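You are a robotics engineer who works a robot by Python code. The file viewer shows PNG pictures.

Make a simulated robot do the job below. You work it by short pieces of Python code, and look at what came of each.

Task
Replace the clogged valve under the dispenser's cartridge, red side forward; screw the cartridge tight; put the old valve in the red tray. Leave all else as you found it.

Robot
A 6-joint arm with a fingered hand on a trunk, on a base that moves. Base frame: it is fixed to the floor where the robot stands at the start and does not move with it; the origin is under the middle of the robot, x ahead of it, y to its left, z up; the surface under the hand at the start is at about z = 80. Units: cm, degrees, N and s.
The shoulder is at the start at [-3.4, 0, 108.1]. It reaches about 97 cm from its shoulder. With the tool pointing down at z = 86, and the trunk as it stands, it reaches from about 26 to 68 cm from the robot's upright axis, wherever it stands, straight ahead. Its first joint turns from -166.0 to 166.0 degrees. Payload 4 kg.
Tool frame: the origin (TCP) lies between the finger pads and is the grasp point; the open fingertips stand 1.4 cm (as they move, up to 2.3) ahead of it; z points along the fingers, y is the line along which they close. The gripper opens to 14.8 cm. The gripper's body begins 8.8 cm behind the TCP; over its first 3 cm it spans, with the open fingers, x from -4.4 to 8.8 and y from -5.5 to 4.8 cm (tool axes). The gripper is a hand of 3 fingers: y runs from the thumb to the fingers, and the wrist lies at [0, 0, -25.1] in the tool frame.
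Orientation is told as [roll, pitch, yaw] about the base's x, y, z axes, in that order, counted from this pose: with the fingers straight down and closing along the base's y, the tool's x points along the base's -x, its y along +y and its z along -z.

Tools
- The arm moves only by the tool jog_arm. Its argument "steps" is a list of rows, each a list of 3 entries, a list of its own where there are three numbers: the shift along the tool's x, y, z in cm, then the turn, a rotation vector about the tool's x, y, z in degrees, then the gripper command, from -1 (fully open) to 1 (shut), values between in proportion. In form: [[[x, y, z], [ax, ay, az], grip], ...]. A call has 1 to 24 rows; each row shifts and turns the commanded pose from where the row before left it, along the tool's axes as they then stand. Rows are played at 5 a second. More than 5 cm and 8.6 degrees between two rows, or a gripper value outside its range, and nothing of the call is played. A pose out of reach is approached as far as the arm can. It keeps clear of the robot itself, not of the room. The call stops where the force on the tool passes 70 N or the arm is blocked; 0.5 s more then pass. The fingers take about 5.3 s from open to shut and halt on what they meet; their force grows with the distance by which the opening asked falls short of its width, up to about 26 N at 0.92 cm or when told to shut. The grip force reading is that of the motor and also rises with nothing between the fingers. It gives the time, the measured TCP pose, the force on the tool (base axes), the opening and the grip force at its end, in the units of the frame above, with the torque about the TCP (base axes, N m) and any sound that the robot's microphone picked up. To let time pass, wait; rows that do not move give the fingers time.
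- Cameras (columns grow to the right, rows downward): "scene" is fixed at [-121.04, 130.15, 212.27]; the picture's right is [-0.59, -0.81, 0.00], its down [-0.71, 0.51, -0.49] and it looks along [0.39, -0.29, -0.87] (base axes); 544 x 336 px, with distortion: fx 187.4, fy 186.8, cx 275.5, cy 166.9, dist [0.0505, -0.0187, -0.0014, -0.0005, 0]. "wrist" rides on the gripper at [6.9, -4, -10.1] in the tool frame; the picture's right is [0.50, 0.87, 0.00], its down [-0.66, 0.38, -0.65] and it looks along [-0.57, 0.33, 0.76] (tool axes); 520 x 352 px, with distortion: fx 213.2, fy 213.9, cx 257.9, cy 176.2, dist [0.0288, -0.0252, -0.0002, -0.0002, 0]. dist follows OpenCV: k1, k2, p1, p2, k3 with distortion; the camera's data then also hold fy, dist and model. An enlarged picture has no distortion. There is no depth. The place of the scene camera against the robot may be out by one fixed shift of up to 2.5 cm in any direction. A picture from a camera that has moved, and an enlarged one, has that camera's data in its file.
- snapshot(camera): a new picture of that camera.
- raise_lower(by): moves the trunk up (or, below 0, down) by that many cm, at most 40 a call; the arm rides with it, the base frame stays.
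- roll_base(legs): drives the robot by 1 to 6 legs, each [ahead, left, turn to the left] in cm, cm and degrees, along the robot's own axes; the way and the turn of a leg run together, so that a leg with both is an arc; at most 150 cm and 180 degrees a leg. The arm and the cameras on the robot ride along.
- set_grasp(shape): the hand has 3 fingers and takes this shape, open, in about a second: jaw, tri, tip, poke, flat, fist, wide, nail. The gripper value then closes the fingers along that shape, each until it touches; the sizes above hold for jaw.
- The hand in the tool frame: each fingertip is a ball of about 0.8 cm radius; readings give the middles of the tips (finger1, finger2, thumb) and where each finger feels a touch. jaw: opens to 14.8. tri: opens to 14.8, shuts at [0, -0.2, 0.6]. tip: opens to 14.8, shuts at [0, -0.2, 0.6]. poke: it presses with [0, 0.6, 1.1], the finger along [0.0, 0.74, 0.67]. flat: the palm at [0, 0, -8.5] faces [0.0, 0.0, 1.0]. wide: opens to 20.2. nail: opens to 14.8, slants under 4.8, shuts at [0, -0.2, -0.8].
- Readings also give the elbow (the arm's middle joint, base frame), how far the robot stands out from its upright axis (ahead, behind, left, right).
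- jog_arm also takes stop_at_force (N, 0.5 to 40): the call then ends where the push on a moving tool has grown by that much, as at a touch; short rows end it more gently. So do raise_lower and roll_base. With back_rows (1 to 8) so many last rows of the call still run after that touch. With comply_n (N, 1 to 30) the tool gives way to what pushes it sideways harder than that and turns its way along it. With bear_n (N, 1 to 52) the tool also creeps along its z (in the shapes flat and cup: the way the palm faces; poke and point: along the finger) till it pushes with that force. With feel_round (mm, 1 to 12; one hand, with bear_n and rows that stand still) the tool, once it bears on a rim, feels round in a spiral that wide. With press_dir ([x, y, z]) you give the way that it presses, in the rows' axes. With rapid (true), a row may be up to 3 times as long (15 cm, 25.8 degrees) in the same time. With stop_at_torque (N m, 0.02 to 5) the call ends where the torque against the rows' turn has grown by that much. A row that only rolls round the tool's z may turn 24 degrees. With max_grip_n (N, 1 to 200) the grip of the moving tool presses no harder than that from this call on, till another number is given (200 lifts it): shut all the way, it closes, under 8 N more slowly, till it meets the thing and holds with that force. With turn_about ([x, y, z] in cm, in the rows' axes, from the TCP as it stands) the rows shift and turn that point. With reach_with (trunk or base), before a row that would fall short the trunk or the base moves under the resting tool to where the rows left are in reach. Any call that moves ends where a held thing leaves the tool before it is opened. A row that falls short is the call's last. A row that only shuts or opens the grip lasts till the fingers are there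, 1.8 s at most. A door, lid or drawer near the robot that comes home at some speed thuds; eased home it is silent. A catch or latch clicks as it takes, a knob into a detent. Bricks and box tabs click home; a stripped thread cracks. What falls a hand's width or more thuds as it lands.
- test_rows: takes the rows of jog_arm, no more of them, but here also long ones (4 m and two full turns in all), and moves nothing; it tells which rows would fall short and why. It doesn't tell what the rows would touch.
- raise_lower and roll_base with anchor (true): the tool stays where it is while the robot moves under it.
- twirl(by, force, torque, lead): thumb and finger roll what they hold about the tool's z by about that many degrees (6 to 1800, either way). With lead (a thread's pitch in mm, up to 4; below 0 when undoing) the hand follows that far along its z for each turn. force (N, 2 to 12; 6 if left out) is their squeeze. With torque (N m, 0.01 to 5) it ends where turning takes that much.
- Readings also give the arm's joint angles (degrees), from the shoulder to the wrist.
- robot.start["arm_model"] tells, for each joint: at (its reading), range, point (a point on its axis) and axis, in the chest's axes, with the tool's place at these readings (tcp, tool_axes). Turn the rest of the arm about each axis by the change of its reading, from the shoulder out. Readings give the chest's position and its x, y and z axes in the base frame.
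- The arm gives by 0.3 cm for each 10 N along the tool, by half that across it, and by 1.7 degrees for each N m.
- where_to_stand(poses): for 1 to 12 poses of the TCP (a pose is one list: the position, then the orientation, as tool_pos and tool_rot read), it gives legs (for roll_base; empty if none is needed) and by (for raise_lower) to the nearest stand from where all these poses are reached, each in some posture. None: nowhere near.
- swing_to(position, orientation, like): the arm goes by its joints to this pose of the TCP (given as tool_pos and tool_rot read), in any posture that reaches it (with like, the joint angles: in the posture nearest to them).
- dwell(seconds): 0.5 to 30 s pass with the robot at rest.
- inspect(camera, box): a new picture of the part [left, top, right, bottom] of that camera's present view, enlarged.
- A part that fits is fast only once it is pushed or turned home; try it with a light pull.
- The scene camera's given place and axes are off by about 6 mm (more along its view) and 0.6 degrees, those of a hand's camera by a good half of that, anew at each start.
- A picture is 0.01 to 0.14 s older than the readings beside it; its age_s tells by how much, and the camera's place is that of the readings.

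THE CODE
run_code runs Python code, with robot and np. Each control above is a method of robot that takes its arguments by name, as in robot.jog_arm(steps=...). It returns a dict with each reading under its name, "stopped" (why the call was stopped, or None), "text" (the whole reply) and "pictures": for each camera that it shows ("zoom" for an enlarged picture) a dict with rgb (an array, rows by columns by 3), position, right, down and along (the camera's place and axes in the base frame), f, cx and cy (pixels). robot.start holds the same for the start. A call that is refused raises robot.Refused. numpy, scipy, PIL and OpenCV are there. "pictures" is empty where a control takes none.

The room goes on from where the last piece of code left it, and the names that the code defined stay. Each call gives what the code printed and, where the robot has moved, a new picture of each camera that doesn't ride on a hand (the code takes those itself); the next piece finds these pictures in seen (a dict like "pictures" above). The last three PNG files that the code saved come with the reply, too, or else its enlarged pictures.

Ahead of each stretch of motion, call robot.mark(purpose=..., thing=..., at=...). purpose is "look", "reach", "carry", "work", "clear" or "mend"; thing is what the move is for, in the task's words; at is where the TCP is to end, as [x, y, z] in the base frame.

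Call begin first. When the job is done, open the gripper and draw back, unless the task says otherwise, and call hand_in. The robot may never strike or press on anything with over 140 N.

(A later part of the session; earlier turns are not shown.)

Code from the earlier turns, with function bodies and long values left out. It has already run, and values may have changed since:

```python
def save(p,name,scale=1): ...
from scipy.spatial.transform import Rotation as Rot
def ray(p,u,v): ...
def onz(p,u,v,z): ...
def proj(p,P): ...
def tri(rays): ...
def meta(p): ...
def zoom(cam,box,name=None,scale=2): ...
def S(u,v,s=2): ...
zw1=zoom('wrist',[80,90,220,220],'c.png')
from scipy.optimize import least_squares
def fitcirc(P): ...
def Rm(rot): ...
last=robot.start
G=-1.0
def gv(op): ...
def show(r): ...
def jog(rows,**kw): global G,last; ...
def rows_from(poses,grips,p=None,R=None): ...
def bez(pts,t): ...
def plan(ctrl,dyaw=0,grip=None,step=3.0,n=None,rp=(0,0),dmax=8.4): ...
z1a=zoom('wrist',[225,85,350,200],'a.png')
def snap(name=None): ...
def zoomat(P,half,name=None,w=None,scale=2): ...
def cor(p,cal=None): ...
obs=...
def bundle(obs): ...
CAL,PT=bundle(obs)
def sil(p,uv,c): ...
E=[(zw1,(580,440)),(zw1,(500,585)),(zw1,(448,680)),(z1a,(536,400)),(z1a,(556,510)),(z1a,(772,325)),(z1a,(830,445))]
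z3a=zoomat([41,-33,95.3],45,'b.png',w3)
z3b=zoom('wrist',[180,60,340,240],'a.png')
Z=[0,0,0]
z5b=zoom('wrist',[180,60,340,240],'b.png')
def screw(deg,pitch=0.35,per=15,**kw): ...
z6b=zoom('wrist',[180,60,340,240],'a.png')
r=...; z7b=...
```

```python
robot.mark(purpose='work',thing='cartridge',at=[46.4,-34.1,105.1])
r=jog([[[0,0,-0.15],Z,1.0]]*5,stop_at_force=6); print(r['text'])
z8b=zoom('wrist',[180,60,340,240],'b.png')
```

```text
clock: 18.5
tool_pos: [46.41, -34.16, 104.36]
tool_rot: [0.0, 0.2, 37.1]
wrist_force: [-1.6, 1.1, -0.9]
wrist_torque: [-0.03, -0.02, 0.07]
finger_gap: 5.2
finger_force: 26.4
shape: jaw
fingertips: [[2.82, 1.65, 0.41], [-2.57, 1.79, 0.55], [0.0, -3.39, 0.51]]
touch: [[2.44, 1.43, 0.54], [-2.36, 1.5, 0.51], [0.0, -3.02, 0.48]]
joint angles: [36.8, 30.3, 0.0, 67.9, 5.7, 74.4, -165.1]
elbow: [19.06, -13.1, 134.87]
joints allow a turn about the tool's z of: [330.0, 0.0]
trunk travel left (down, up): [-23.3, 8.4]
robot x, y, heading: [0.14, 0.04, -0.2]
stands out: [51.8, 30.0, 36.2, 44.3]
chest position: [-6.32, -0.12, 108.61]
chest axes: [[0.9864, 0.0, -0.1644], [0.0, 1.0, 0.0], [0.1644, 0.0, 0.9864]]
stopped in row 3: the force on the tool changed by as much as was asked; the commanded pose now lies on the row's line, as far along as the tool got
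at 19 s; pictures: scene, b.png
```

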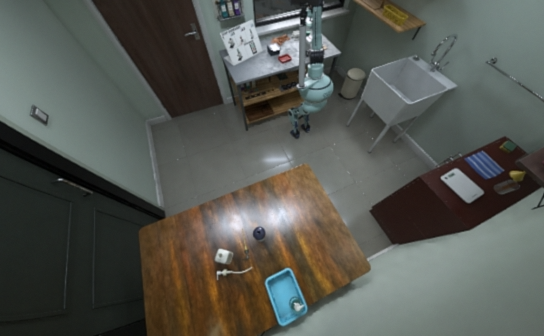

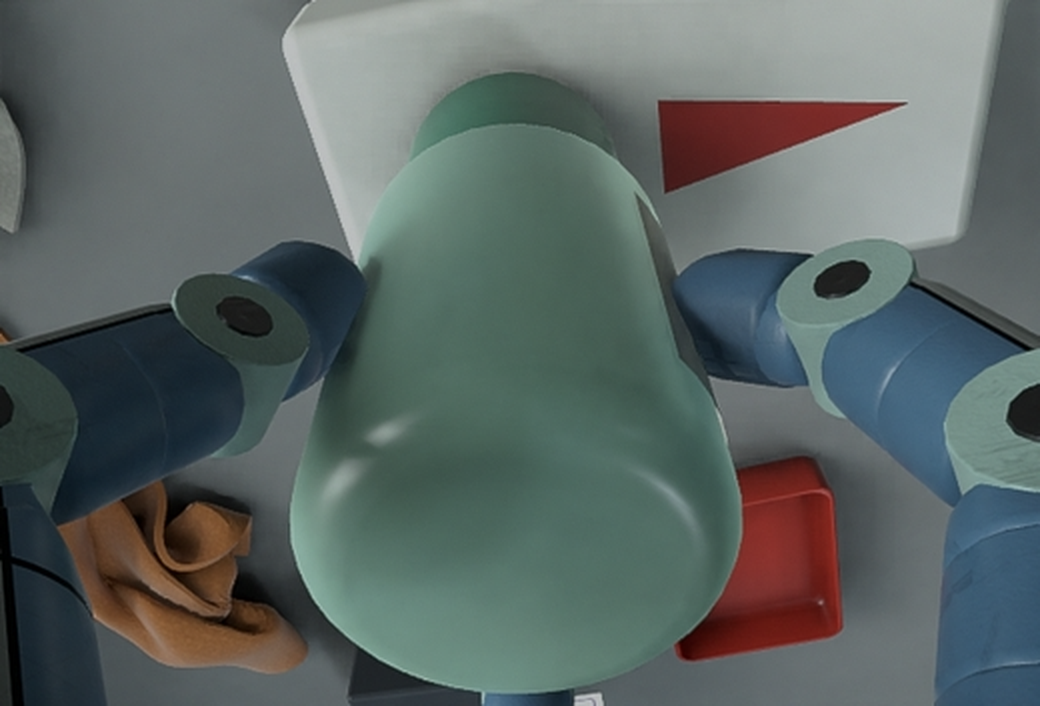

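```python
obs['tip']+=[(z6b,(120,35)),(z7b,(911,102))]
obs['aL']+=[(z6b,(386,74)),(z7b,(667,194))]
obs['aR']+=[(z6b,(363,167)),(z7b,(660,100)),(z3a,(411,204))]
CAL,PT=bundle(obs)
E+=[(z3b,(372,230)),(z3b,(318,430)),(z3b,(668,215)),(z3b,(730,410)),(z6b,(375,230)),(z6b,(322,420)),(z6b,(670,215)),(z6b,(735,420)),(z7b,(370,230)),(z7b,(315,430)),(z7b,(663,220)),(z7b,(727,420))]
s=least_squares(lambda x:[abs(sil(p,uv,x[:2])[0])-x[2] for p,uv in E],[46.6,-34.3,2.8]); print(s.x,s.fun)
AX=s.x[:2].copy()
def shift_to(P):
    return (Rm(last['tool_rot']).T@(np.array(P)-np.array(last['tool_pos']))).tolist()
if np.linalg.norm(AX-[46.35,-34.1])<0.25:
    robot.mark(purpose='work',thing='cartridge',at=[*AX,104.7])
    g=gv(7.4)
    r=jog([[Z,Z,g],[shift_to([*AX,104.36]),[0,0,8],g]]+[[Z,[0,0,23],g]]*14+[[Z,Z,1.0],[Z,Z,1.0]]); print(r['text']); print(fitcirc(last['fingertips']))
    z9b=zoom('wrist',[180,60,340,240],'b.png')
```

```text
cal [-0.2  -0.03 -0.09  0.1   0.26 -0.38] sd [0.03 0.17 0.19 0.07 0.06 0.07] rms 0.9773138203007548
tip [ 37.63 -32.44  95.08] [0.02 0.02 0.25]
aL [ 43.21 -32.45  95.08] [0.02 0.02 0.26]
aR [ 42.83 -34.62  94.99] [0.02 0.02 0.25]
hole [ 37.44 -52.36  84.55] [0.05 0.11 0.31]
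pA [ 33.55 -47.53  81.03] [0.05 0.09 0.33]
pB [ 42.36 -48.76  80.5 ] [0.04 0.09 0.32]
pC [ 41.34 -57.23  81.07] [0.05 0.14 0.34]
pD [ 32.55 -56.29  80.97] [0.06 0.14 0.34]
vA [ 36.44 -51.06  83.15] [0.05 0.1  0.32]
vB [ 38.75 -51.34  83.02] [0.04 0.11 0.32]
vC [ 38.5  -53.56  83.2 ] [0.05 0.12 0.32]
vD [ 36.2  -53.37  83.14] [0.05 0.12 0.32]
d1 [ 34.81 -27.94  81.72] [0.03 0.03 0.29]
d2 [ 42.04 -29.31  82.35] [0.03 0.04 0.32]
[ 46.46 -34.21   2.89] [-0.03 -0.06 -0.06 -0.06 -0.01  0.06  0.06  0.06  0.03  0.    0.   -0.03
 -0.02 -0.01 -0.02 -0.03 -0.06  0.08  0.09]
clock: 24.5
tool_pos: [46.47, -34.11, 104.38]
tool_rot: [0.1, 0.1, 67.3]
wrist_force: [1.3, -0.3, -0.9]
mean force: [0.37, 0.06, 0.17]
wrist_torque: [-0.02, -0.04, 0.04]
finger_gap: 5.12
finger_force: 25.8
shape: jaw
fingertips: [[3.01, 1.77, 0.62], [-2.72, 1.56, 0.46], [0.0, -3.27, 0.51]]
touch: [[2.59, 1.49, 0.63], [-2.43, 1.45, 0.52], [-0.02, -2.76, 0.48]]
joint angles: [36.8, 30.5, 0.0, 67.6, 5.8, 74.4, 164.7]
elbow: [19.22, -13.14, 135.15]
joints allow a turn about the tool's z of: [0.0, -330.0]
trunk travel left (down, up): [-23.3, 8.4]
robot x, y, heading: [0.14, 0.04, -0.2]
stands out: [53.5, 30.0, 36.2, 44.9]
chest position: [-6.29, -0.12, 108.61]
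chest axes: [[0.9863, 0.0, -0.1647], [0.0, 1.0, 0.0], [0.1647, 0.0, 0.9863]]
(array([0.21, 0.03]), np.float64(3.302727759795414))
at 25 s; pictures: scene, b.png
```

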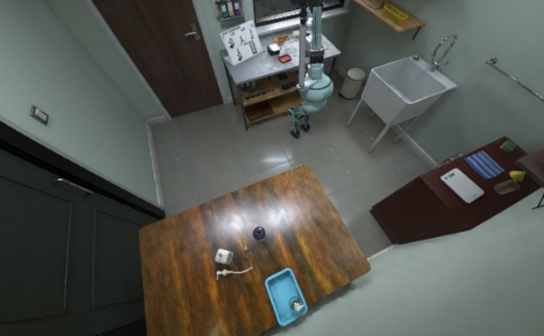

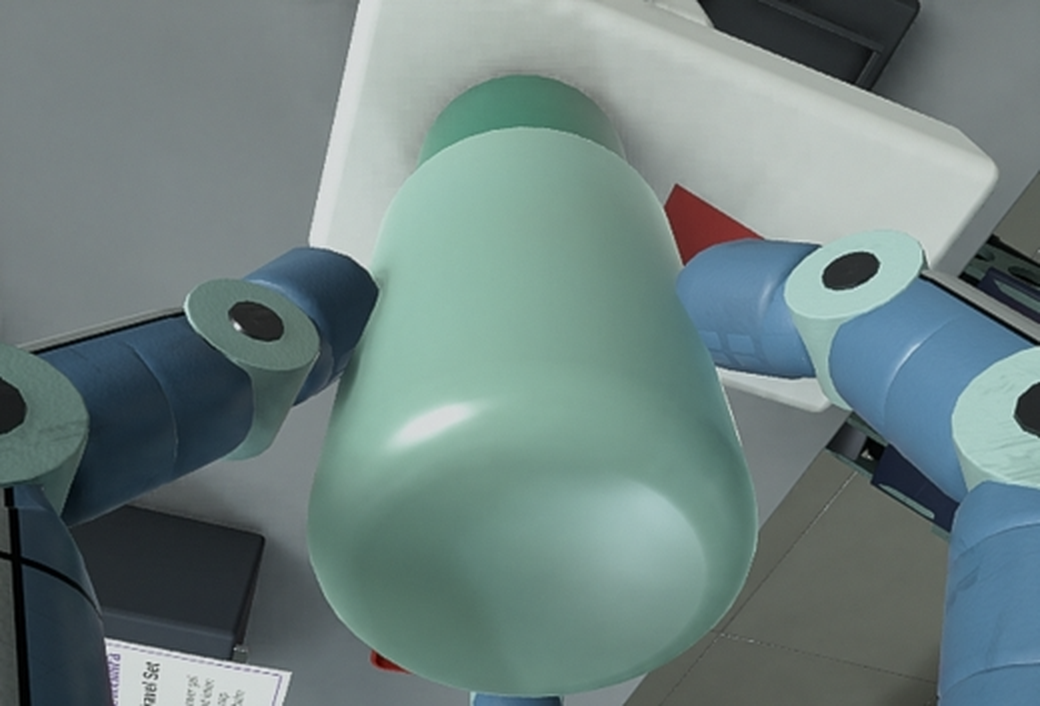

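```python
robot.mark(purpose='work',thing='cartridge',at=[*AX,105.5])
tot=330
for k in range(3):
    r=jog([[Z,[0,0,-110/7],1.0]]*7,bear_n=5,press_dir=[0,0,-1]); show(r); print(r['text'].split('\n')[-1]); tot+=110
    if r['stopped'] or r['tool_pos'][2]>105.2: break
z10b=zoom('wrist',[180,60,340,240],'b.png')
zs=zoom('scene',[292,18,322,42],'c.png')
```

```text
{'clock': 26.4, 'tool_pos': [46.48, -34.15, 104.5], 'tool_rot': [0.1, -0.1, 177.2], 'wrist_force': [-3.6, 0.4, -3.9], 'wrist_torque': [0.05, 0.01, -0.01], 'finger_gap': 5.13, 'finger_force': 26.4, 'joint angles': [36.8, 30.3, 0.0, 67.5, 5.6, 74.6, 54.9], 'stopped': None}
chest axes: [[0.9864, -0.0001, -0.1645], [0.0001, 1.0, 0.0002], [0.1645, -0.0003, 0.9864]]
{'clock': 28.2, 'tool_pos': [46.5, -34.32, 104.63], 'tool_rot': [0.0, -0.3, -72.7], 'wrist_force': [0.2, -3.1, -4.4], 'wrist_torque': [0.02, 0.02, 0.01], 'finger_gap': 5.16, 'finger_force': 26.3, 'joint angles': [36.9, 30.3, 0.0, 67.5, 5.6, 74.5, -55.3], 'stopped': None}
chest axes: [[0.9863, 0.0001, -0.1647], [0.0, 1.0, 0.0005], [0.1647, -0.0004, 0.9863]]
{'clock': 30.1, 'tool_pos': [46.65, -34.39, 104.8], 'tool_rot': [-0.4, 0.3, 37.4], 'wrist_force': [3.1, -2.6, -3.4], 'wrist_torque': [0.04, 0.0, -0.01], 'finger_gap': 5.16, 'finger_force': 25.6, 'joint angles': [36.8, 30.4, 0.0, 67.1, 5.4, 74.7, -165.2], 'stopped': None}
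chest axes: [[0.9863, 0.0001, -0.1651], [0.0, 1.0, 0.0004], [0.1651, -0.0004, 0.9863]]
at 30 s; pictures: scene, b.png, c.png
```

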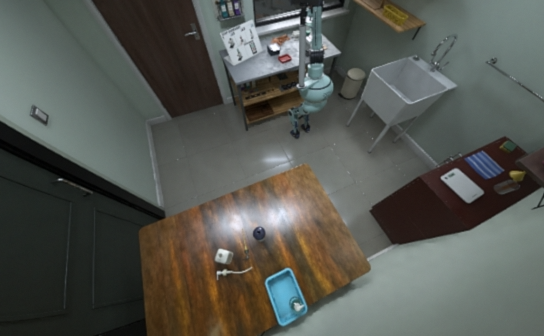

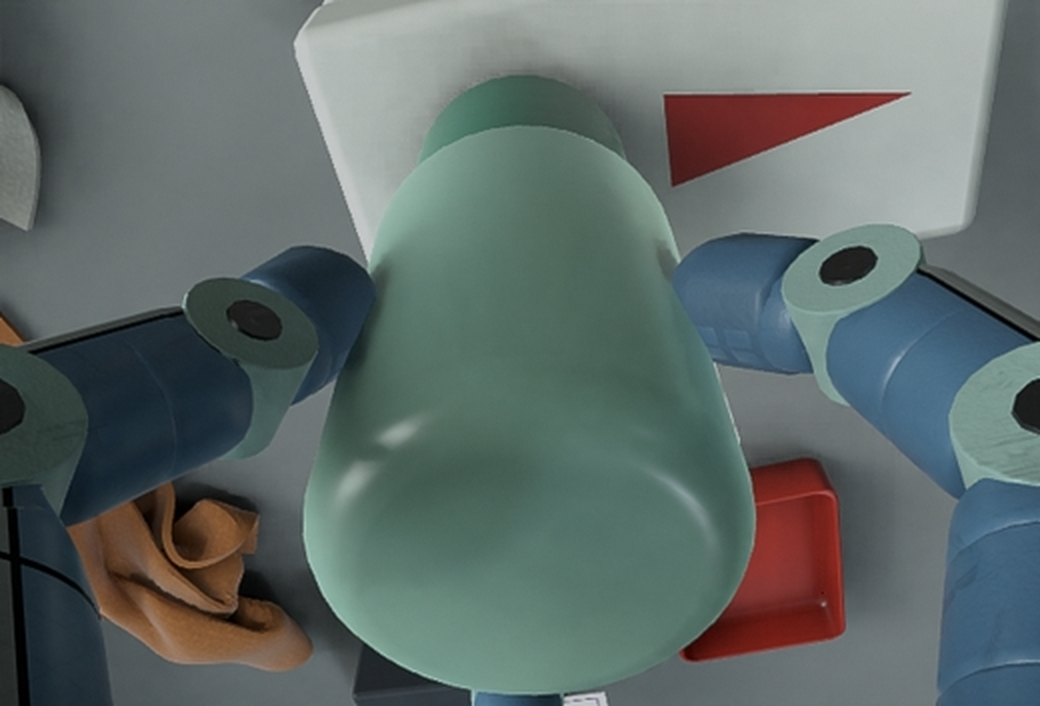

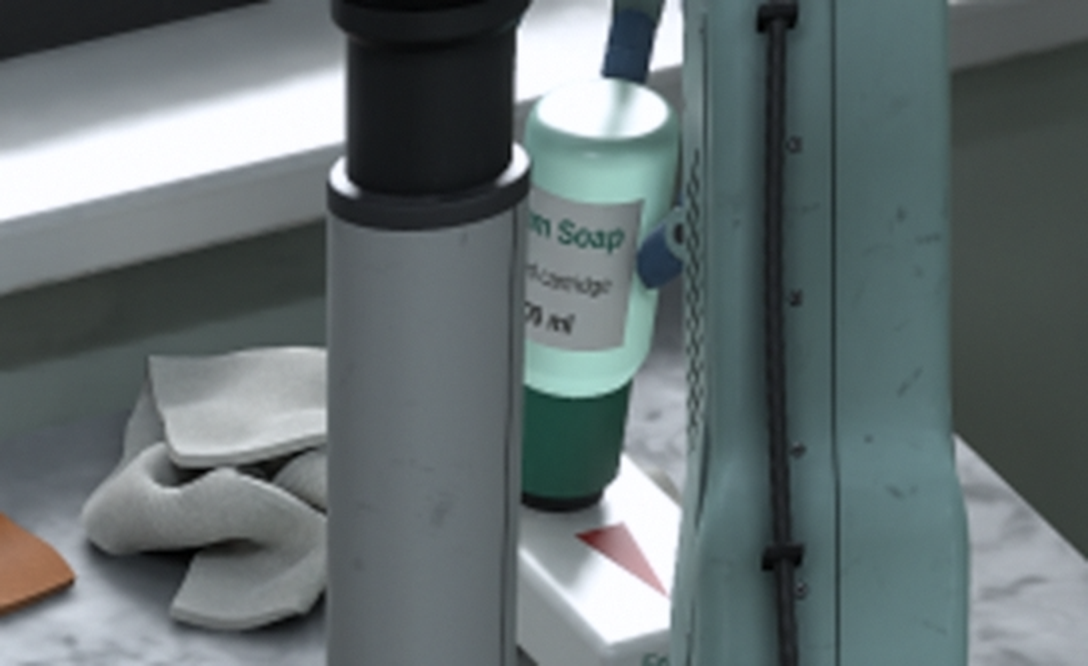

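```python
def arrow(p,tip,aL,aR,z=95.05):
    t,l,r_=[onz(cor(p),*S(*uv),z) for uv in (tip,aL,aR)]; m=(l+r_)/2; d=(t-m)[:2]; d/=np.linalg.norm(d)
    print(t,l,r_,'heading',np.degrees(np.arctan2(d[1],d[0])).round(1),'axis',m[:2]-3.5*d)
arrow(zw1,(704,16),(633,211),(549,157)); arrow(z1a,(343,106),(545,181),(494,247))
arrow(z6b,(120,35),(386,74),(363,167)); arrow(z7b,(911,102),(667,194),(660,100)); arrow(z10b,(912,92),(673,187),(664,95))
w10=snap('a.png'); print(last['text'])
```

```text
[ 37.61 -32.46  95.05] [ 43.17 -32.49  95.05] [ 42.76 -34.62  95.05] heading 168.5 axis [ 46.39 -34.26]
[ 37.78 -32.41  95.05] [ 43.32 -32.42  95.05] [ 42.88 -34.57  95.05] heading 168.4 axis [ 46.53 -34.2 ]
[ 37.65 -32.48  95.05] [ 43.24 -32.49  95.05] [ 42.79 -34.63  95.05] heading 168.6 axis [ 46.44 -34.25]
[ 37.59 -32.45  95.05] [ 43.21 -32.45  95.05] [ 42.77 -34.62  95.05] heading 168.6 axis [ 46.42 -34.23]
[ 37.6  -32.7   95.05] [ 43.21 -32.57  95.05] [ 42.83 -34.75  95.05] heading 169.9 axis [ 46.47 -34.28]
clock: 30.1
tool_pos: [46.65, -34.39, 104.8]
tool_rot: [-0.4, 0.3, 37.4]
wrist_force: [3.1, -2.6, -3.4]
wrist_torque: [0.04, 0.0, -0.01]
finger_gap: 5.16
finger_force: 25.6
shape: jaw
fingertips: [[3.02, 1.59, 0.54], [-2.8, 1.64, 0.5], [0.04, -3.26, 0.43]]
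touch: [[2.6, 1.36, 0.65], [-2.36, 1.37, 0.47], [-0.06, -2.75, 0.51]]
joint angles: [36.8, 30.4, 0.0, 67.1, 5.4, 74.7, -165.2]
elbow: [19.24, -13.35, 134.91]
joints allow a turn about the tool's z of: [330.0, 0.0]
trunk travel left (down, up): [-23.3, 8.4]
robot x, y, heading: [0.14, 0.04, -0.2]
stands out: [52.0, 29.9, 36.1, 44.5]
chest position: [-6.25, -0.16, 108.61]
chest axes: [[0.9863, 0.0001, -0.1651], [0.0, 1.0, 0.0004], [0.1651, -0.0004, 0.9863]]
at 30 s; pictures: a.png
```

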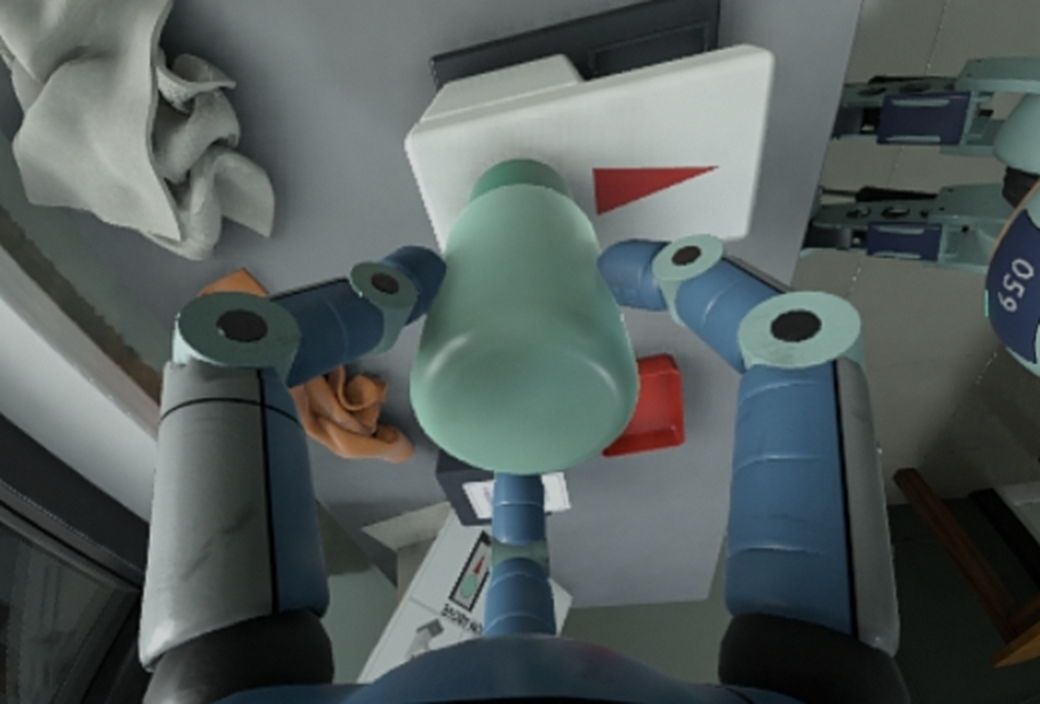

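```python
AX=np.array([46.45,-34.25])
def row_to(P,rot,g):
    R=Rm(last['tool_rot'])
    return [shift_to(P),Rot.from_matrix(R.T@Rm(rot)).as_rotvec(degrees=True).tolist(),g]
robot.mark(purpose='work',thing='cartridge',at=[*AX,105.8])
g=gv(7.4)
r=jog([[Z,Z,g],[shift_to([46.5,-34.28,104.7]),[0,0,8],g]]+[[Z,[0,0,23],g]]*14+[[Z,Z,1.0],[Z,Z,1.0]]); show(r); print(fitcirc(last['fingertips']))
z0=r['tool_pos'][2]
for k in range(4):
    r=jog([[Z,[0,0,-82.5/5],1.0]]*5,bear_n=3.5,press_dir=[0,0,-1]); show(r); tot+=82.5
    if r['stopped'] or r['tool_pos'][2]>z0+0.3+0.11*(k+1): break
print(tot,r['text'])
z11b=zoom('wrist',[180,60,340,240],'b.png')
zs=zoom('scene',[292,18,322,42],'c.png')
```

```text
{'clock': 37.7, 'tool_pos': [46.3, -34.12, 104.67], 'tool_rot': [-0.1, 0.3, 67.1], 'wrist_force': [1.3, 1.5, -0.2], 'wrist_torque': [0.04, 0.0, 0.04], 'finger_gap': 5.42, 'finger_force': 25.7, 'joint angles': [36.8, 29.9, 0.0, 68.1, 5.6, 74.3, 164.9], 'stopped': None}
(array([ 0.3 , -0.22]), np.float64(3.3378617056849955))
{'clock': 39.2, 'tool_pos': [46.19, -34.16, 104.93], 'tool_rot': [0.6, 0.3, 149.8], 'wrist_force': [-1.5, -3.4, -0.2], 'wrist_torque': [-0.23, 0.14, -0.02], 'finger_gap': 5.42, 'finger_force': 26.3, 'joint angles': [36.8, 29.8, 0.0, 67.8, 5.4, 74.4, 82.3], 'stopped': None}
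{'clock': 40.7, 'tool_pos': [46.3, -34.18, 105.06], 'tool_rot': [0.7, -0.4, -127.7], 'wrist_force': [1.4, -4.4, -2.3], 'wrist_torque': [-0.31, -0.09, -0.04], 'finger_gap': 5.43, 'finger_force': 25.8, 'joint angles': [36.8, 29.4, 0.0, 68.0, 5.4, 74.2, -0.1], 'stopped': None}
{'clock': 42.1, 'tool_pos': [46.39, -34.21, 105.23], 'tool_rot': [-0.1, -0.6, -45.3], 'wrist_force': [1.4, -1.3, -1.8], 'wrist_torque': [-0.1, -0.15, 0.0], 'finger_gap': 5.46, 'finger_force': 26.4, 'joint angles': [36.9, 29.6, 0.0, 67.6, 5.7, 74.7, -82.5], 'stopped': None}
{'clock': 43.6, 'tool_pos': [46.35, -34.12, 105.43], 'tool_rot': [-0.1, 0.0, 37.1], 'wrist_force': [-0.3, -0.8, -2.2], 'wrist_torque': [0.0, -0.03, -0.02], 'finger_gap': 5.48, 'finger_force': 26.1, 'joint angles': [37.0, 29.8, 0.0, 67.0, 5.8, 75.5, -165.1], 'stopped': None}
990.0 clock: 43.6
tool_pos: [46.35, -34.12, 105.43]
tool_rot: [-0.1, 0.0, 37.1]
wrist_force: [-0.3, -0.8, -2.2]
wrist_torque: [0.0, -0.03, -0.02]
finger_gap: 5.48
finger_force: 26.1
shape: jaw
fingertips: [[2.94, 1.68, 0.55], [-2.54, 1.61, 0.55], [0.01, -3.54, 0.49]]
touch: [[2.62, 1.39, 0.53], [-2.09, 1.34, 0.51], [0.08, -3.13, 0.49]]
joint angles: [37.0, 29.8, 0.0, 67.0, 5.8, 75.5, -165.1]
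elbow: [18.65, -13.38, 135.28]
joints allow a turn about the tool's z of: [330.0, 0.0]
trunk travel left (down, up): [-23.3, 8.4]
robot x, y, heading: [0.14, 0.04, -0.2]
stands out: [51.7, 30.0, 36.2, 44.3]
chest position: [-6.38, -0.02, 108.61]
chest axes: [[0.9863, 0.0, -0.1647], [0.0, 1.0, 0.0], [0.1647, 0.0, 0.9863]]
at 44 s; pictures: scene, b.png, c.png
```

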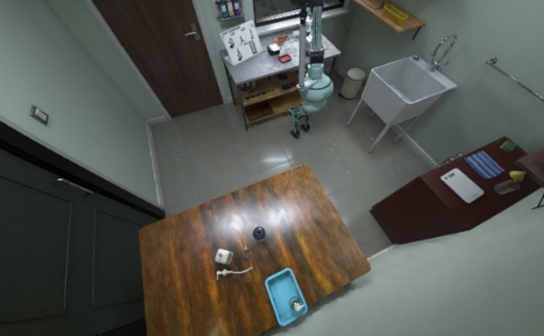

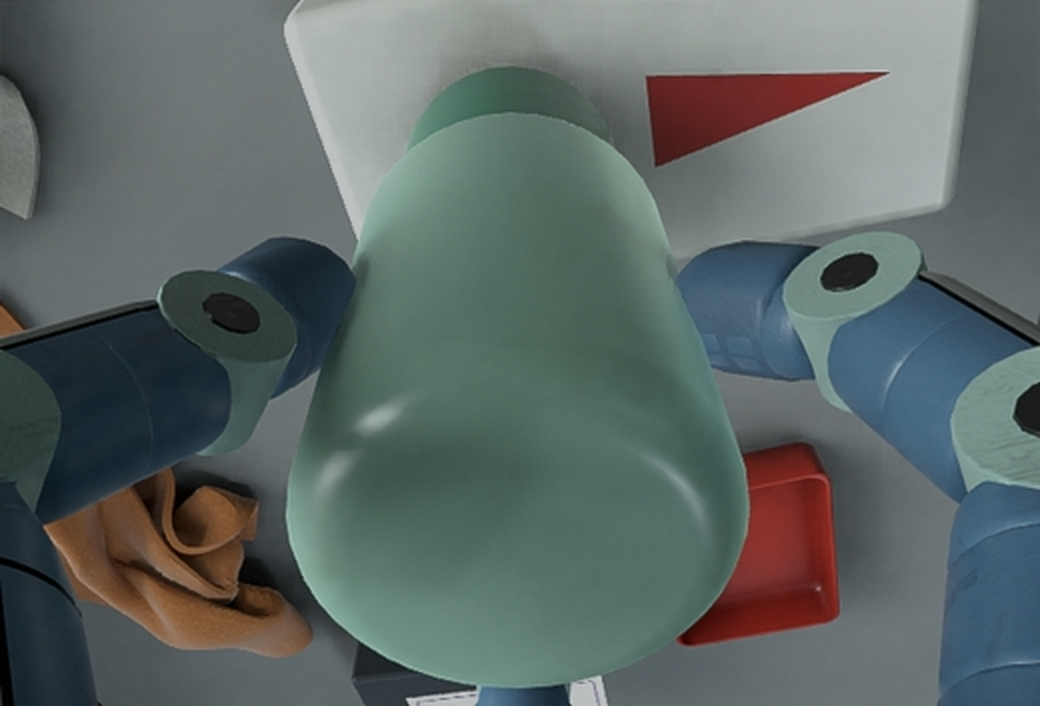

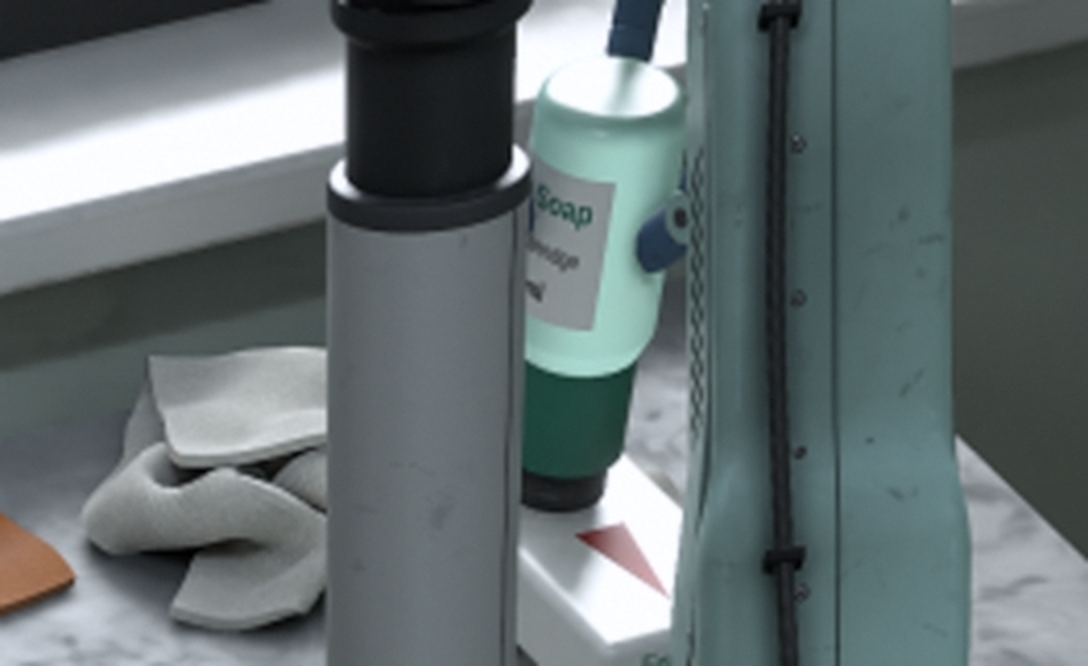

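```python
robot.mark(purpose='carry',thing='cartridge',at=[54,-19.5,89])
r=jog([[[0,0,-0.4],Z,1.0]]*2+[[[0,0,-1.0],Z,1.0]]*5,stop_at_force=5); print(r['text'])
w12=snap('a.png'); z12b=zoom('wrist',[180,40,340,240],'b.png')
zs=zoom('scene',[292,14,322,42],'c.png')
```

```text
clock: 46.7
tool_pos: [46.38, -34.13, 111.27]
tool_rot: [0.0, 0.1, 36.7]
wrist_force: [-0.4, 0.0, -2.4]
wrist_torque: [0.05, -0.03, 0.01]
finger_gap: 5.48
finger_force: 26.0
shape: jaw
fingertips: [[2.94, 1.68, 0.55], [-2.54, 1.61, 0.55], [0.01, -3.54, 0.49]]
touch: [[2.62, 1.38, 0.52], [-2.11, 1.24, 0.47], [0.06, -3.07, 0.52]]
joint angles: [37.5, 29.1, 0.0, 58.6, 5.7, 84.7, -164.4]
elbow: [18.32, -13.21, 135.73]
joints allow a turn about the tool's z of: [330.0, 0.0]
trunk travel left (down, up): [-23.3, 8.4]
robot x, y, heading: [0.14, 0.04, -0.2]
stands out: [51.8, 30.0, 36.2, 44.2]
chest position: [-6.37, -0.04, 108.61]
chest axes: [[0.9863, 0.0, -0.1647], [0.0, 1.0, 0.0001], [0.1647, -0.0001, 0.9863]]
at 47 s; pictures: scene, a.png, b.png, c.png
```

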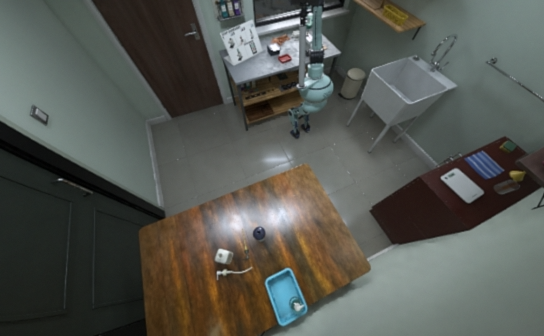

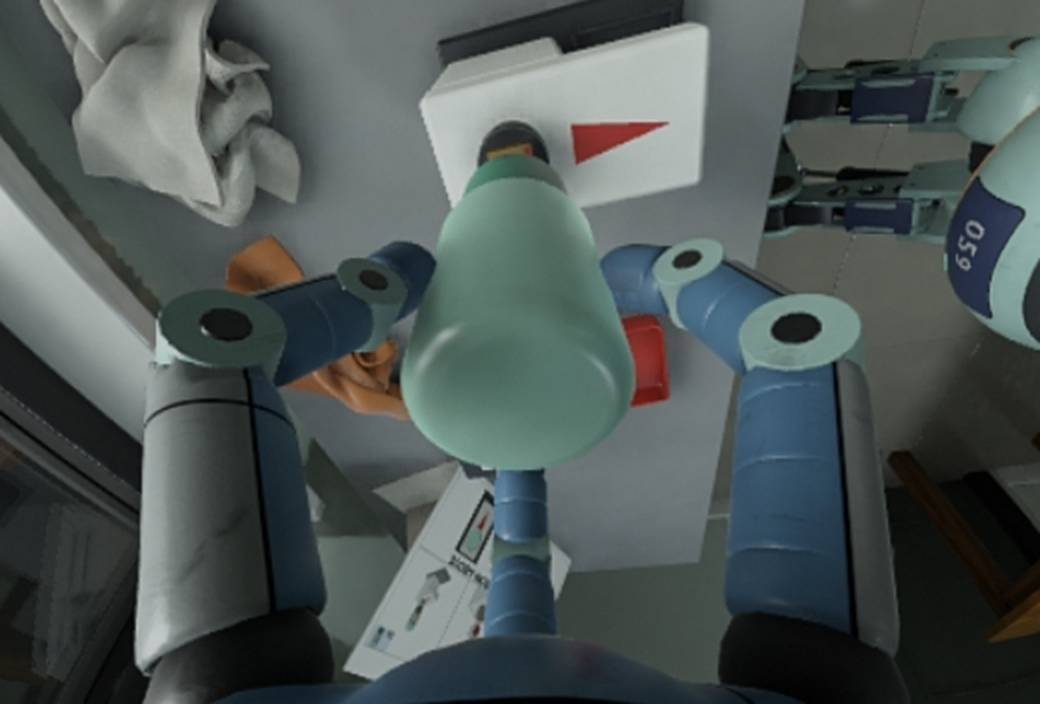

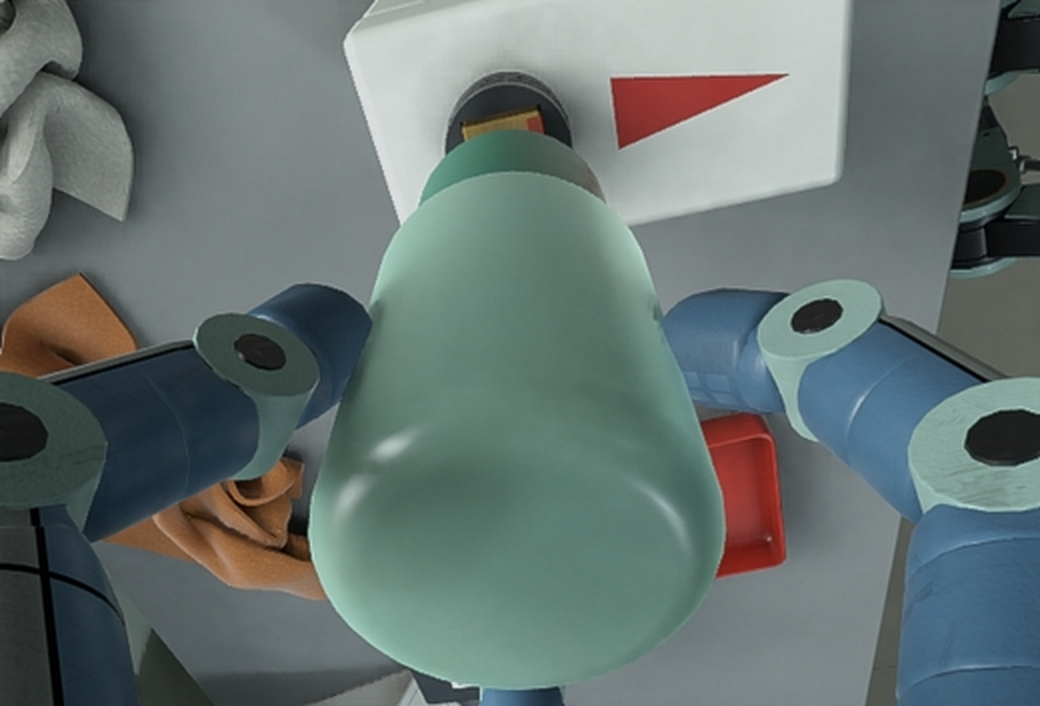

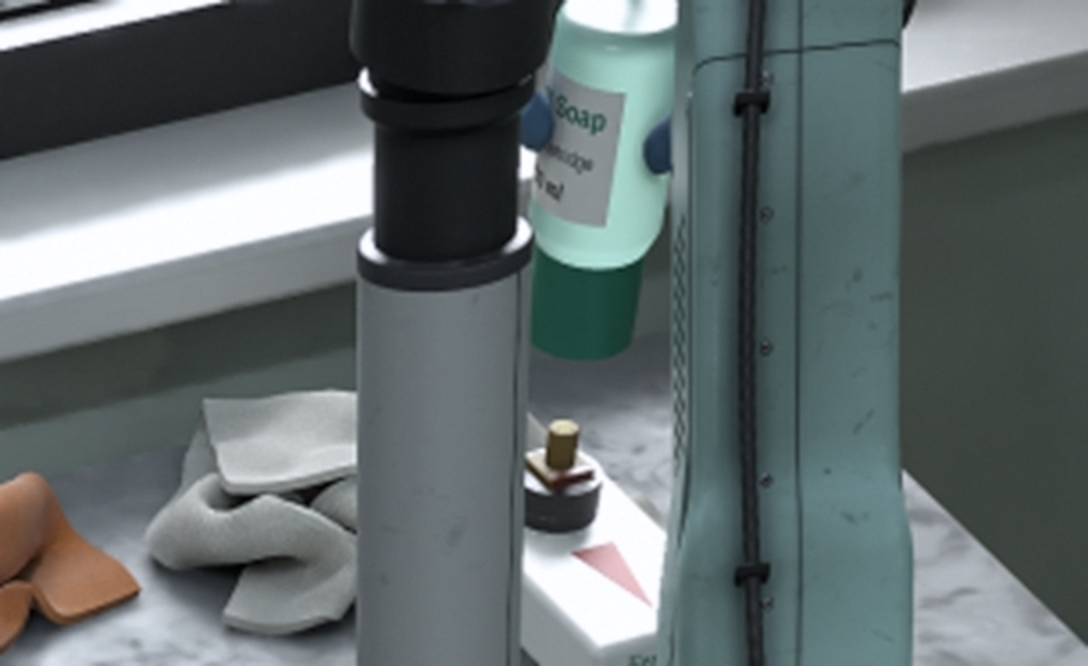

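```python
z12c=zoom('wrist',[225,50,345,100])
CP=np.array([54,-18.0])
robot.mark(purpose='carry',thing='cartridge',at=[*CP,88.9])
r=jog(plan([[52,-20,112],[*CP,106],[*CP,90.6]],step=2.8)); show(r)
r=jog([[[0,0,0.3],Z,1.0]]*10,stop_at_force=3); show(r)
w13=snap('a.png'); zs=zoom('scene',[272,18,312,52],'c.png')
```

```text
{'clock': 49.9, 'tool_pos': [53.98, -18.05, 90.5], 'tool_rot': [0.0, 0.1, 36.7], 'wrist_force': [0.9, 0.8, -2.6], 'wrist_torque': [-0.02, 0.01, 0.01], 'finger_gap': 5.45, 'finger_force': 26.3, 'joint angles': [18.0, 36.1, 0.0, 78.8, 3.4, 56.1, -146.5], 'stopped': None}
{'clock': 52.0, 'tool_pos': [53.91, -18.03, 88.83], 'tool_rot': [0.0, 0.1, 36.7], 'wrist_force': [0.1, -0.3, -1.2], 'wrist_torque': [-0.02, 0.0, 0.01], 'finger_gap': 5.45, 'finger_force': 26.2, 'joint angles': [18.0, 37.5, 0.0, 79.3, 3.4, 54.3, -146.6], 'stopped': "stopped in row 8: the force on the tool changed by as much as was asked; the commanded pose now lies on the row's line, as far along as the tool got"}
at 52 s; pictures: scene, a.png, c.png
```

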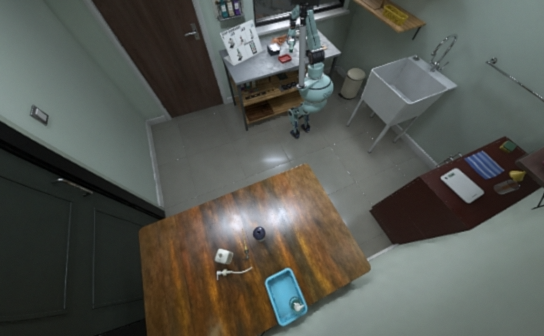

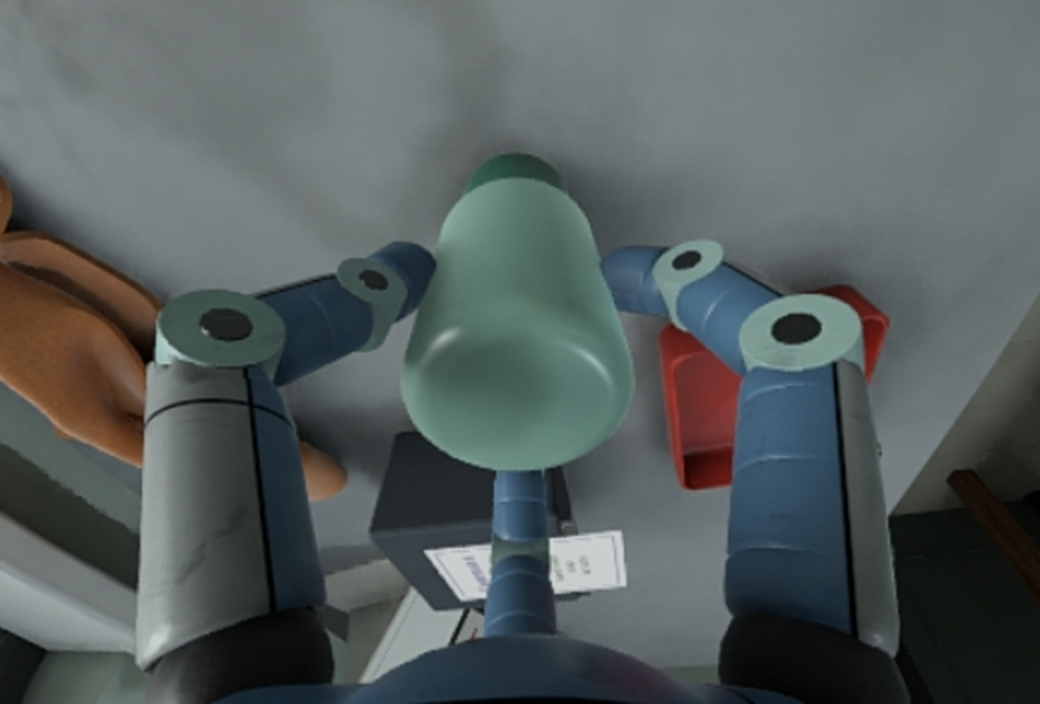

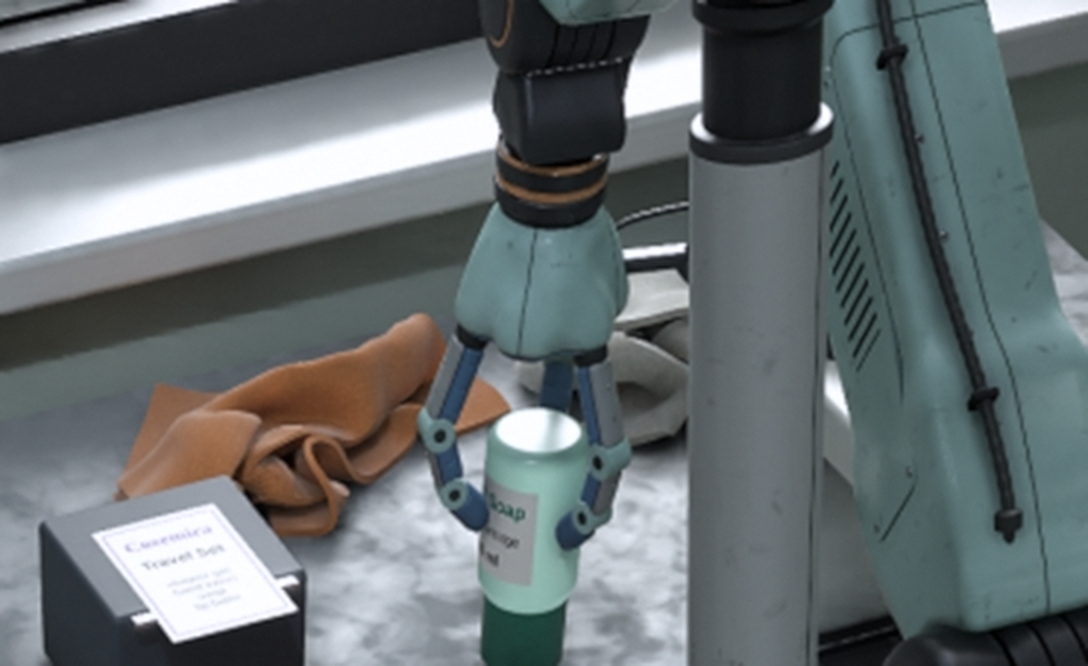

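```python
def path(segs,dyaw=0,step=2.8,dmax=8.4,yaw_from=0):
    """segs: list of (control points, grip); one flowing call. Yaw changes over segments from yaw_from on."""
    p=np.array(last['tool_pos'],float); y0=last['tool_rot'][2]; Cs=[]
    for ctrl,g in segs:
        C=np.array([bez([p]+list(ctrl),t) for t in np.linspace(0,1,300)]); s=np.r_[0,np.cumsum(np.linalg.norm(np.diff(C,axis=0),axis=1))]
        Cs.append((C,s,g)); p=C[-1]
    Ly=sum(s[-1] for _,s,_ in Cs[yaw_from:]); poses=[];gs=[];y=y0
    for j,(C,s,g) in enumerate(Cs):
        dy=dyaw*s[-1]/Ly if j>=yaw_from else 0
        n=int(max(1,np.ceil(s[-1]/step),np.ceil(abs(dy)/dmax)))
        for i in range(1,n+1):
            poses.append((np.array([np.interp(i/n*s[-1],s,C[:,k]) for k in range(3)]),Rm([0,0,y+dy*i/n]))); gs.append(g)
        y+=dy
    return rows_from(poses,gs)
robot.mark(purpose='clear',thing='cartridge',at=[*CP,96])
r=jog([[[0,0,0.05],Z,1.0],[Z,Z,gv(8)]]); show(r)
z14b=zoom('wrist',[180,60,340,240])
robot.mark(purpose='reach',thing='old valve',at=[*AX,99])
r=jog(path([([[*CP,96]],gv(8)),([[*CP,104],[49,-29,106],[*AX,102.8]],gv(4))],dyaw=-22,yaw_from=1)); show(r)
w15=snap('a.png'); z15=zoomat([45.5,-34,97],42,'b.png',w15); zs=zoom('scene',[272,18,322,55],'c.png')
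```

```text
{'clock': 53.8, 'tool_pos': [53.92, -18.0, 88.82], 'tool_rot': [0.0, 0.1, 36.7], 'wrist_force': [0.0, -0.5, 0.1], 'wrist_torque': [-0.02, 0.02, 0.0], 'finger_gap': 8.04, 'finger_force': 0.1, 'joint angles': [17.9, 37.5, 0.0, 79.3, 3.4, 54.2, -146.5], 'stopped': None}
{'clock': 56.7, 'tool_pos': [46.59, -34.18, 102.85], 'tool_rot': [0.0, -0.1, 15.0], 'wrist_force': [0.1, 0.4, 0.7], 'wrist_torque': [0.02, 0.01, -0.01], 'finger_gap': 3.92, 'finger_force': 0.1, 'joint angles': [36.7, 31.0, 0.0, 69.2, 6.0, 72.2, -143.2], 'stopped': None}
at 57 s; pictures: scene, a.png, b.png, c.png
```

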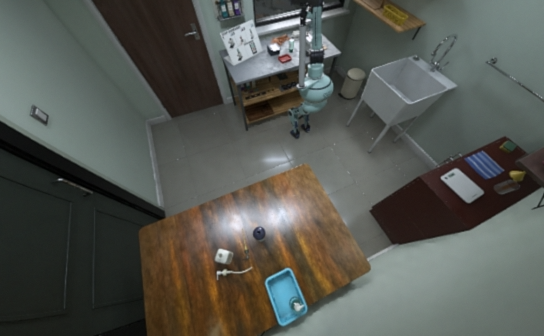

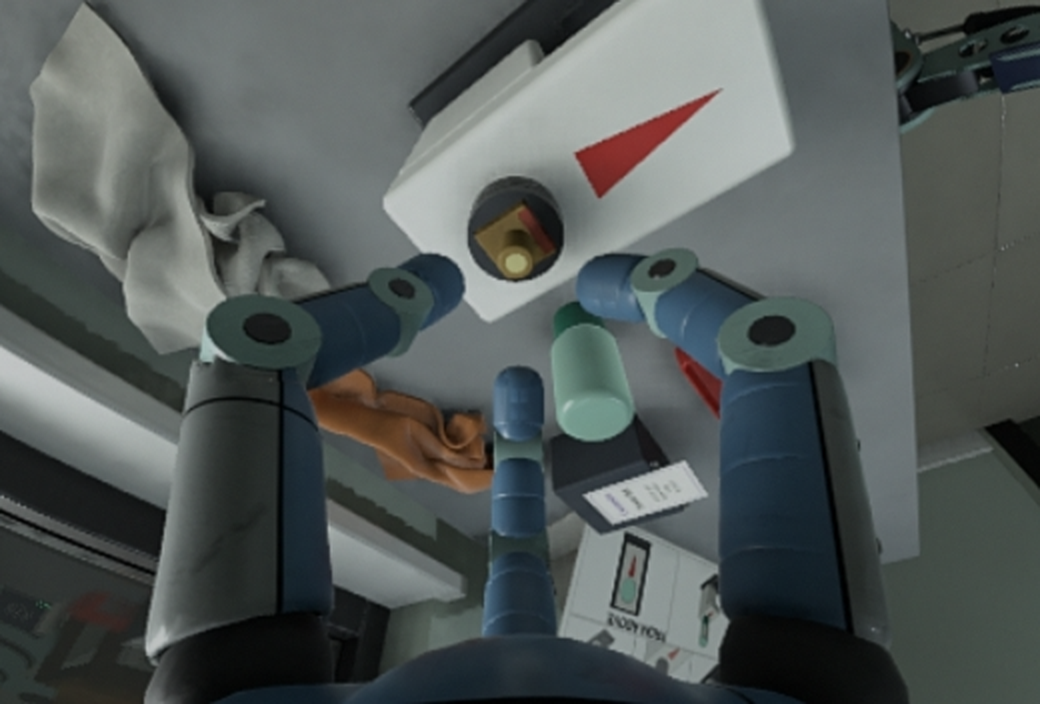

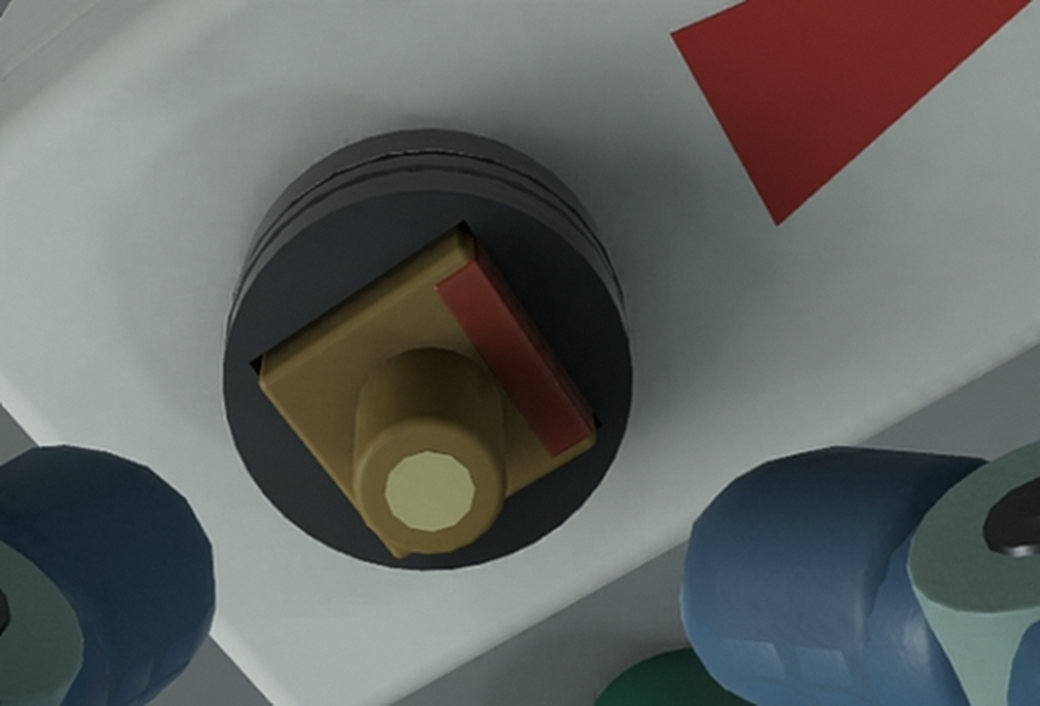

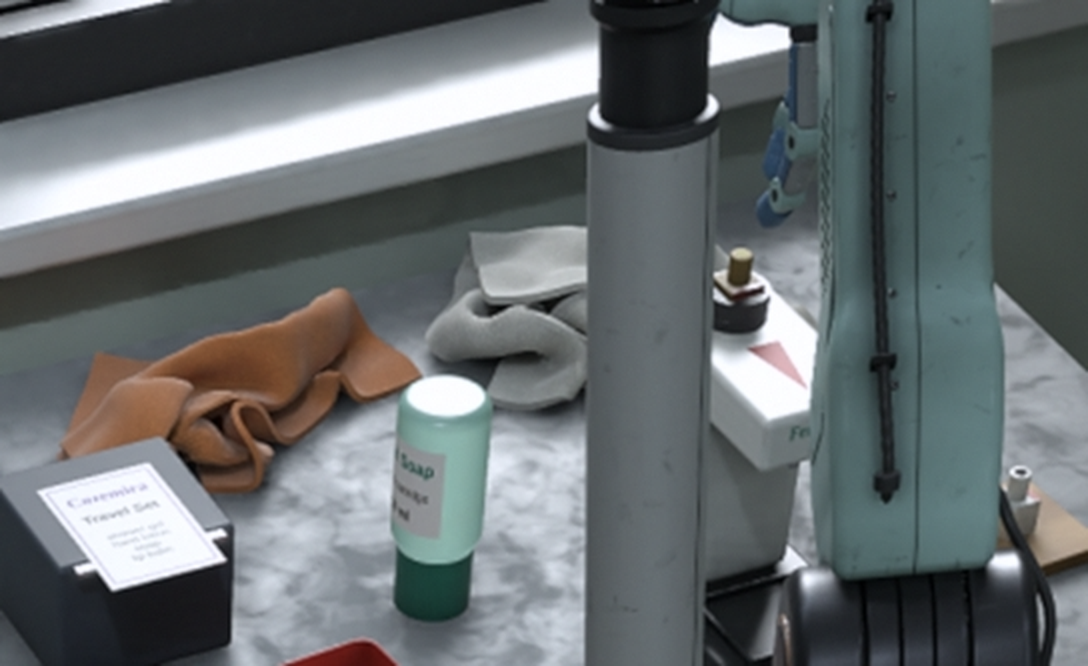

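```python
z15a=zoom('wrist',[225,35,375,150],'a.png')
arrow(w15,(722,88),(599,198),(574,153))
print([onz(cor(z15),*S(*uv),95.05) for uv in [(778,226),(670,33)]])
print('neck base',fitcirc([onz(cor(z15),*S(*uv),95.05) for uv in [(262,222),(300,175),(360,139),(425,128),(490,136),(550,168),(595,218)]]))
top=[(224,380),(243,465),(290,525),(350,559),(430,571),(520,553),(590,495),(628,410),(630,345),(600,275),(540,219),(440,190),(330,213),(255,285)]
for zz in (96.6,97,97.4): print(zz,fitcirc([onz(cor(z15),*S(*uv),zz) for uv in top]),[onz(cor(z15),*S(*uv),zz)[:2] for uv in [(464,220),(248,364),(603,426)]])
for zz in (97.3,97.6,98): 
    Q=np.array([onz(cor(z15),*S(*uv),zz)[:2] for uv in [(467,243),(260,381),(400,559),(597,443)]]); print(zz,Q.mean(0),np.linalg.norm(Q-np.roll(Q,1,0),axis=1))
for zz in (98.8,99.2,99.6): print(onz(cor(z15),*S(430,490),zz), np.linalg.norm(onz(cor(z15),*S(354,487),zz)-onz(cor(z15),*S(506,487),zz)))
print(last['fingertips'])
```

```text
[ 37.75 -32.82  95.05] [ 43.3  -32.76  95.05] [ 42.91 -34.86  95.05] heading 169.5 axis [ 46.55 -34.45]
[array([ 43.32, -32.66,  95.05]), array([ 42.92, -34.84,  95.05])]
neck base (array([ 46.54, -34.39]), np.float64(1.9942841390212014))
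96.6 (array([ 46.59, -34.36]), np.float64(2.005879234616971)) [array([ 45.13, -35.37]), array([ 47.6 , -35.82]), array([ 45.58, -32.91])]
97 (array([ 46.45, -34.5 ]), np.float64(1.9566946893580834)) [array([ 45.03, -35.48]), array([ 47.43, -35.92]), array([ 45.46, -33.09])]
97.4 (array([ 46.31, -34.64]), np.float64(1.9075101440996538)) [array([ 44.93, -35.59]), array([ 47.27, -36.03]), array([ 45.35, -33.26])]
97.3 [ 46.44 -34.47] [2.32 2.32 2.31 2.29]
97.6 [ 46.33 -34.58] [2.28 2.28 2.26 2.24]
98 [ 46.19 -34.72] [2.22 2.22 2.2  2.19]
[ 46.44 -34.48  98.8 ] 1.3377894060893494
[ 46.29 -34.63  99.2 ] 1.2998731218666597
[ 46.13 -34.79  99.6 ] 1.26195683764397
[[2.35, 1.36, 0.63], [-2.45, 1.35, 0.56], [-0.04, -2.79, 0.63]]
at 57 s; pictures: a.png
```

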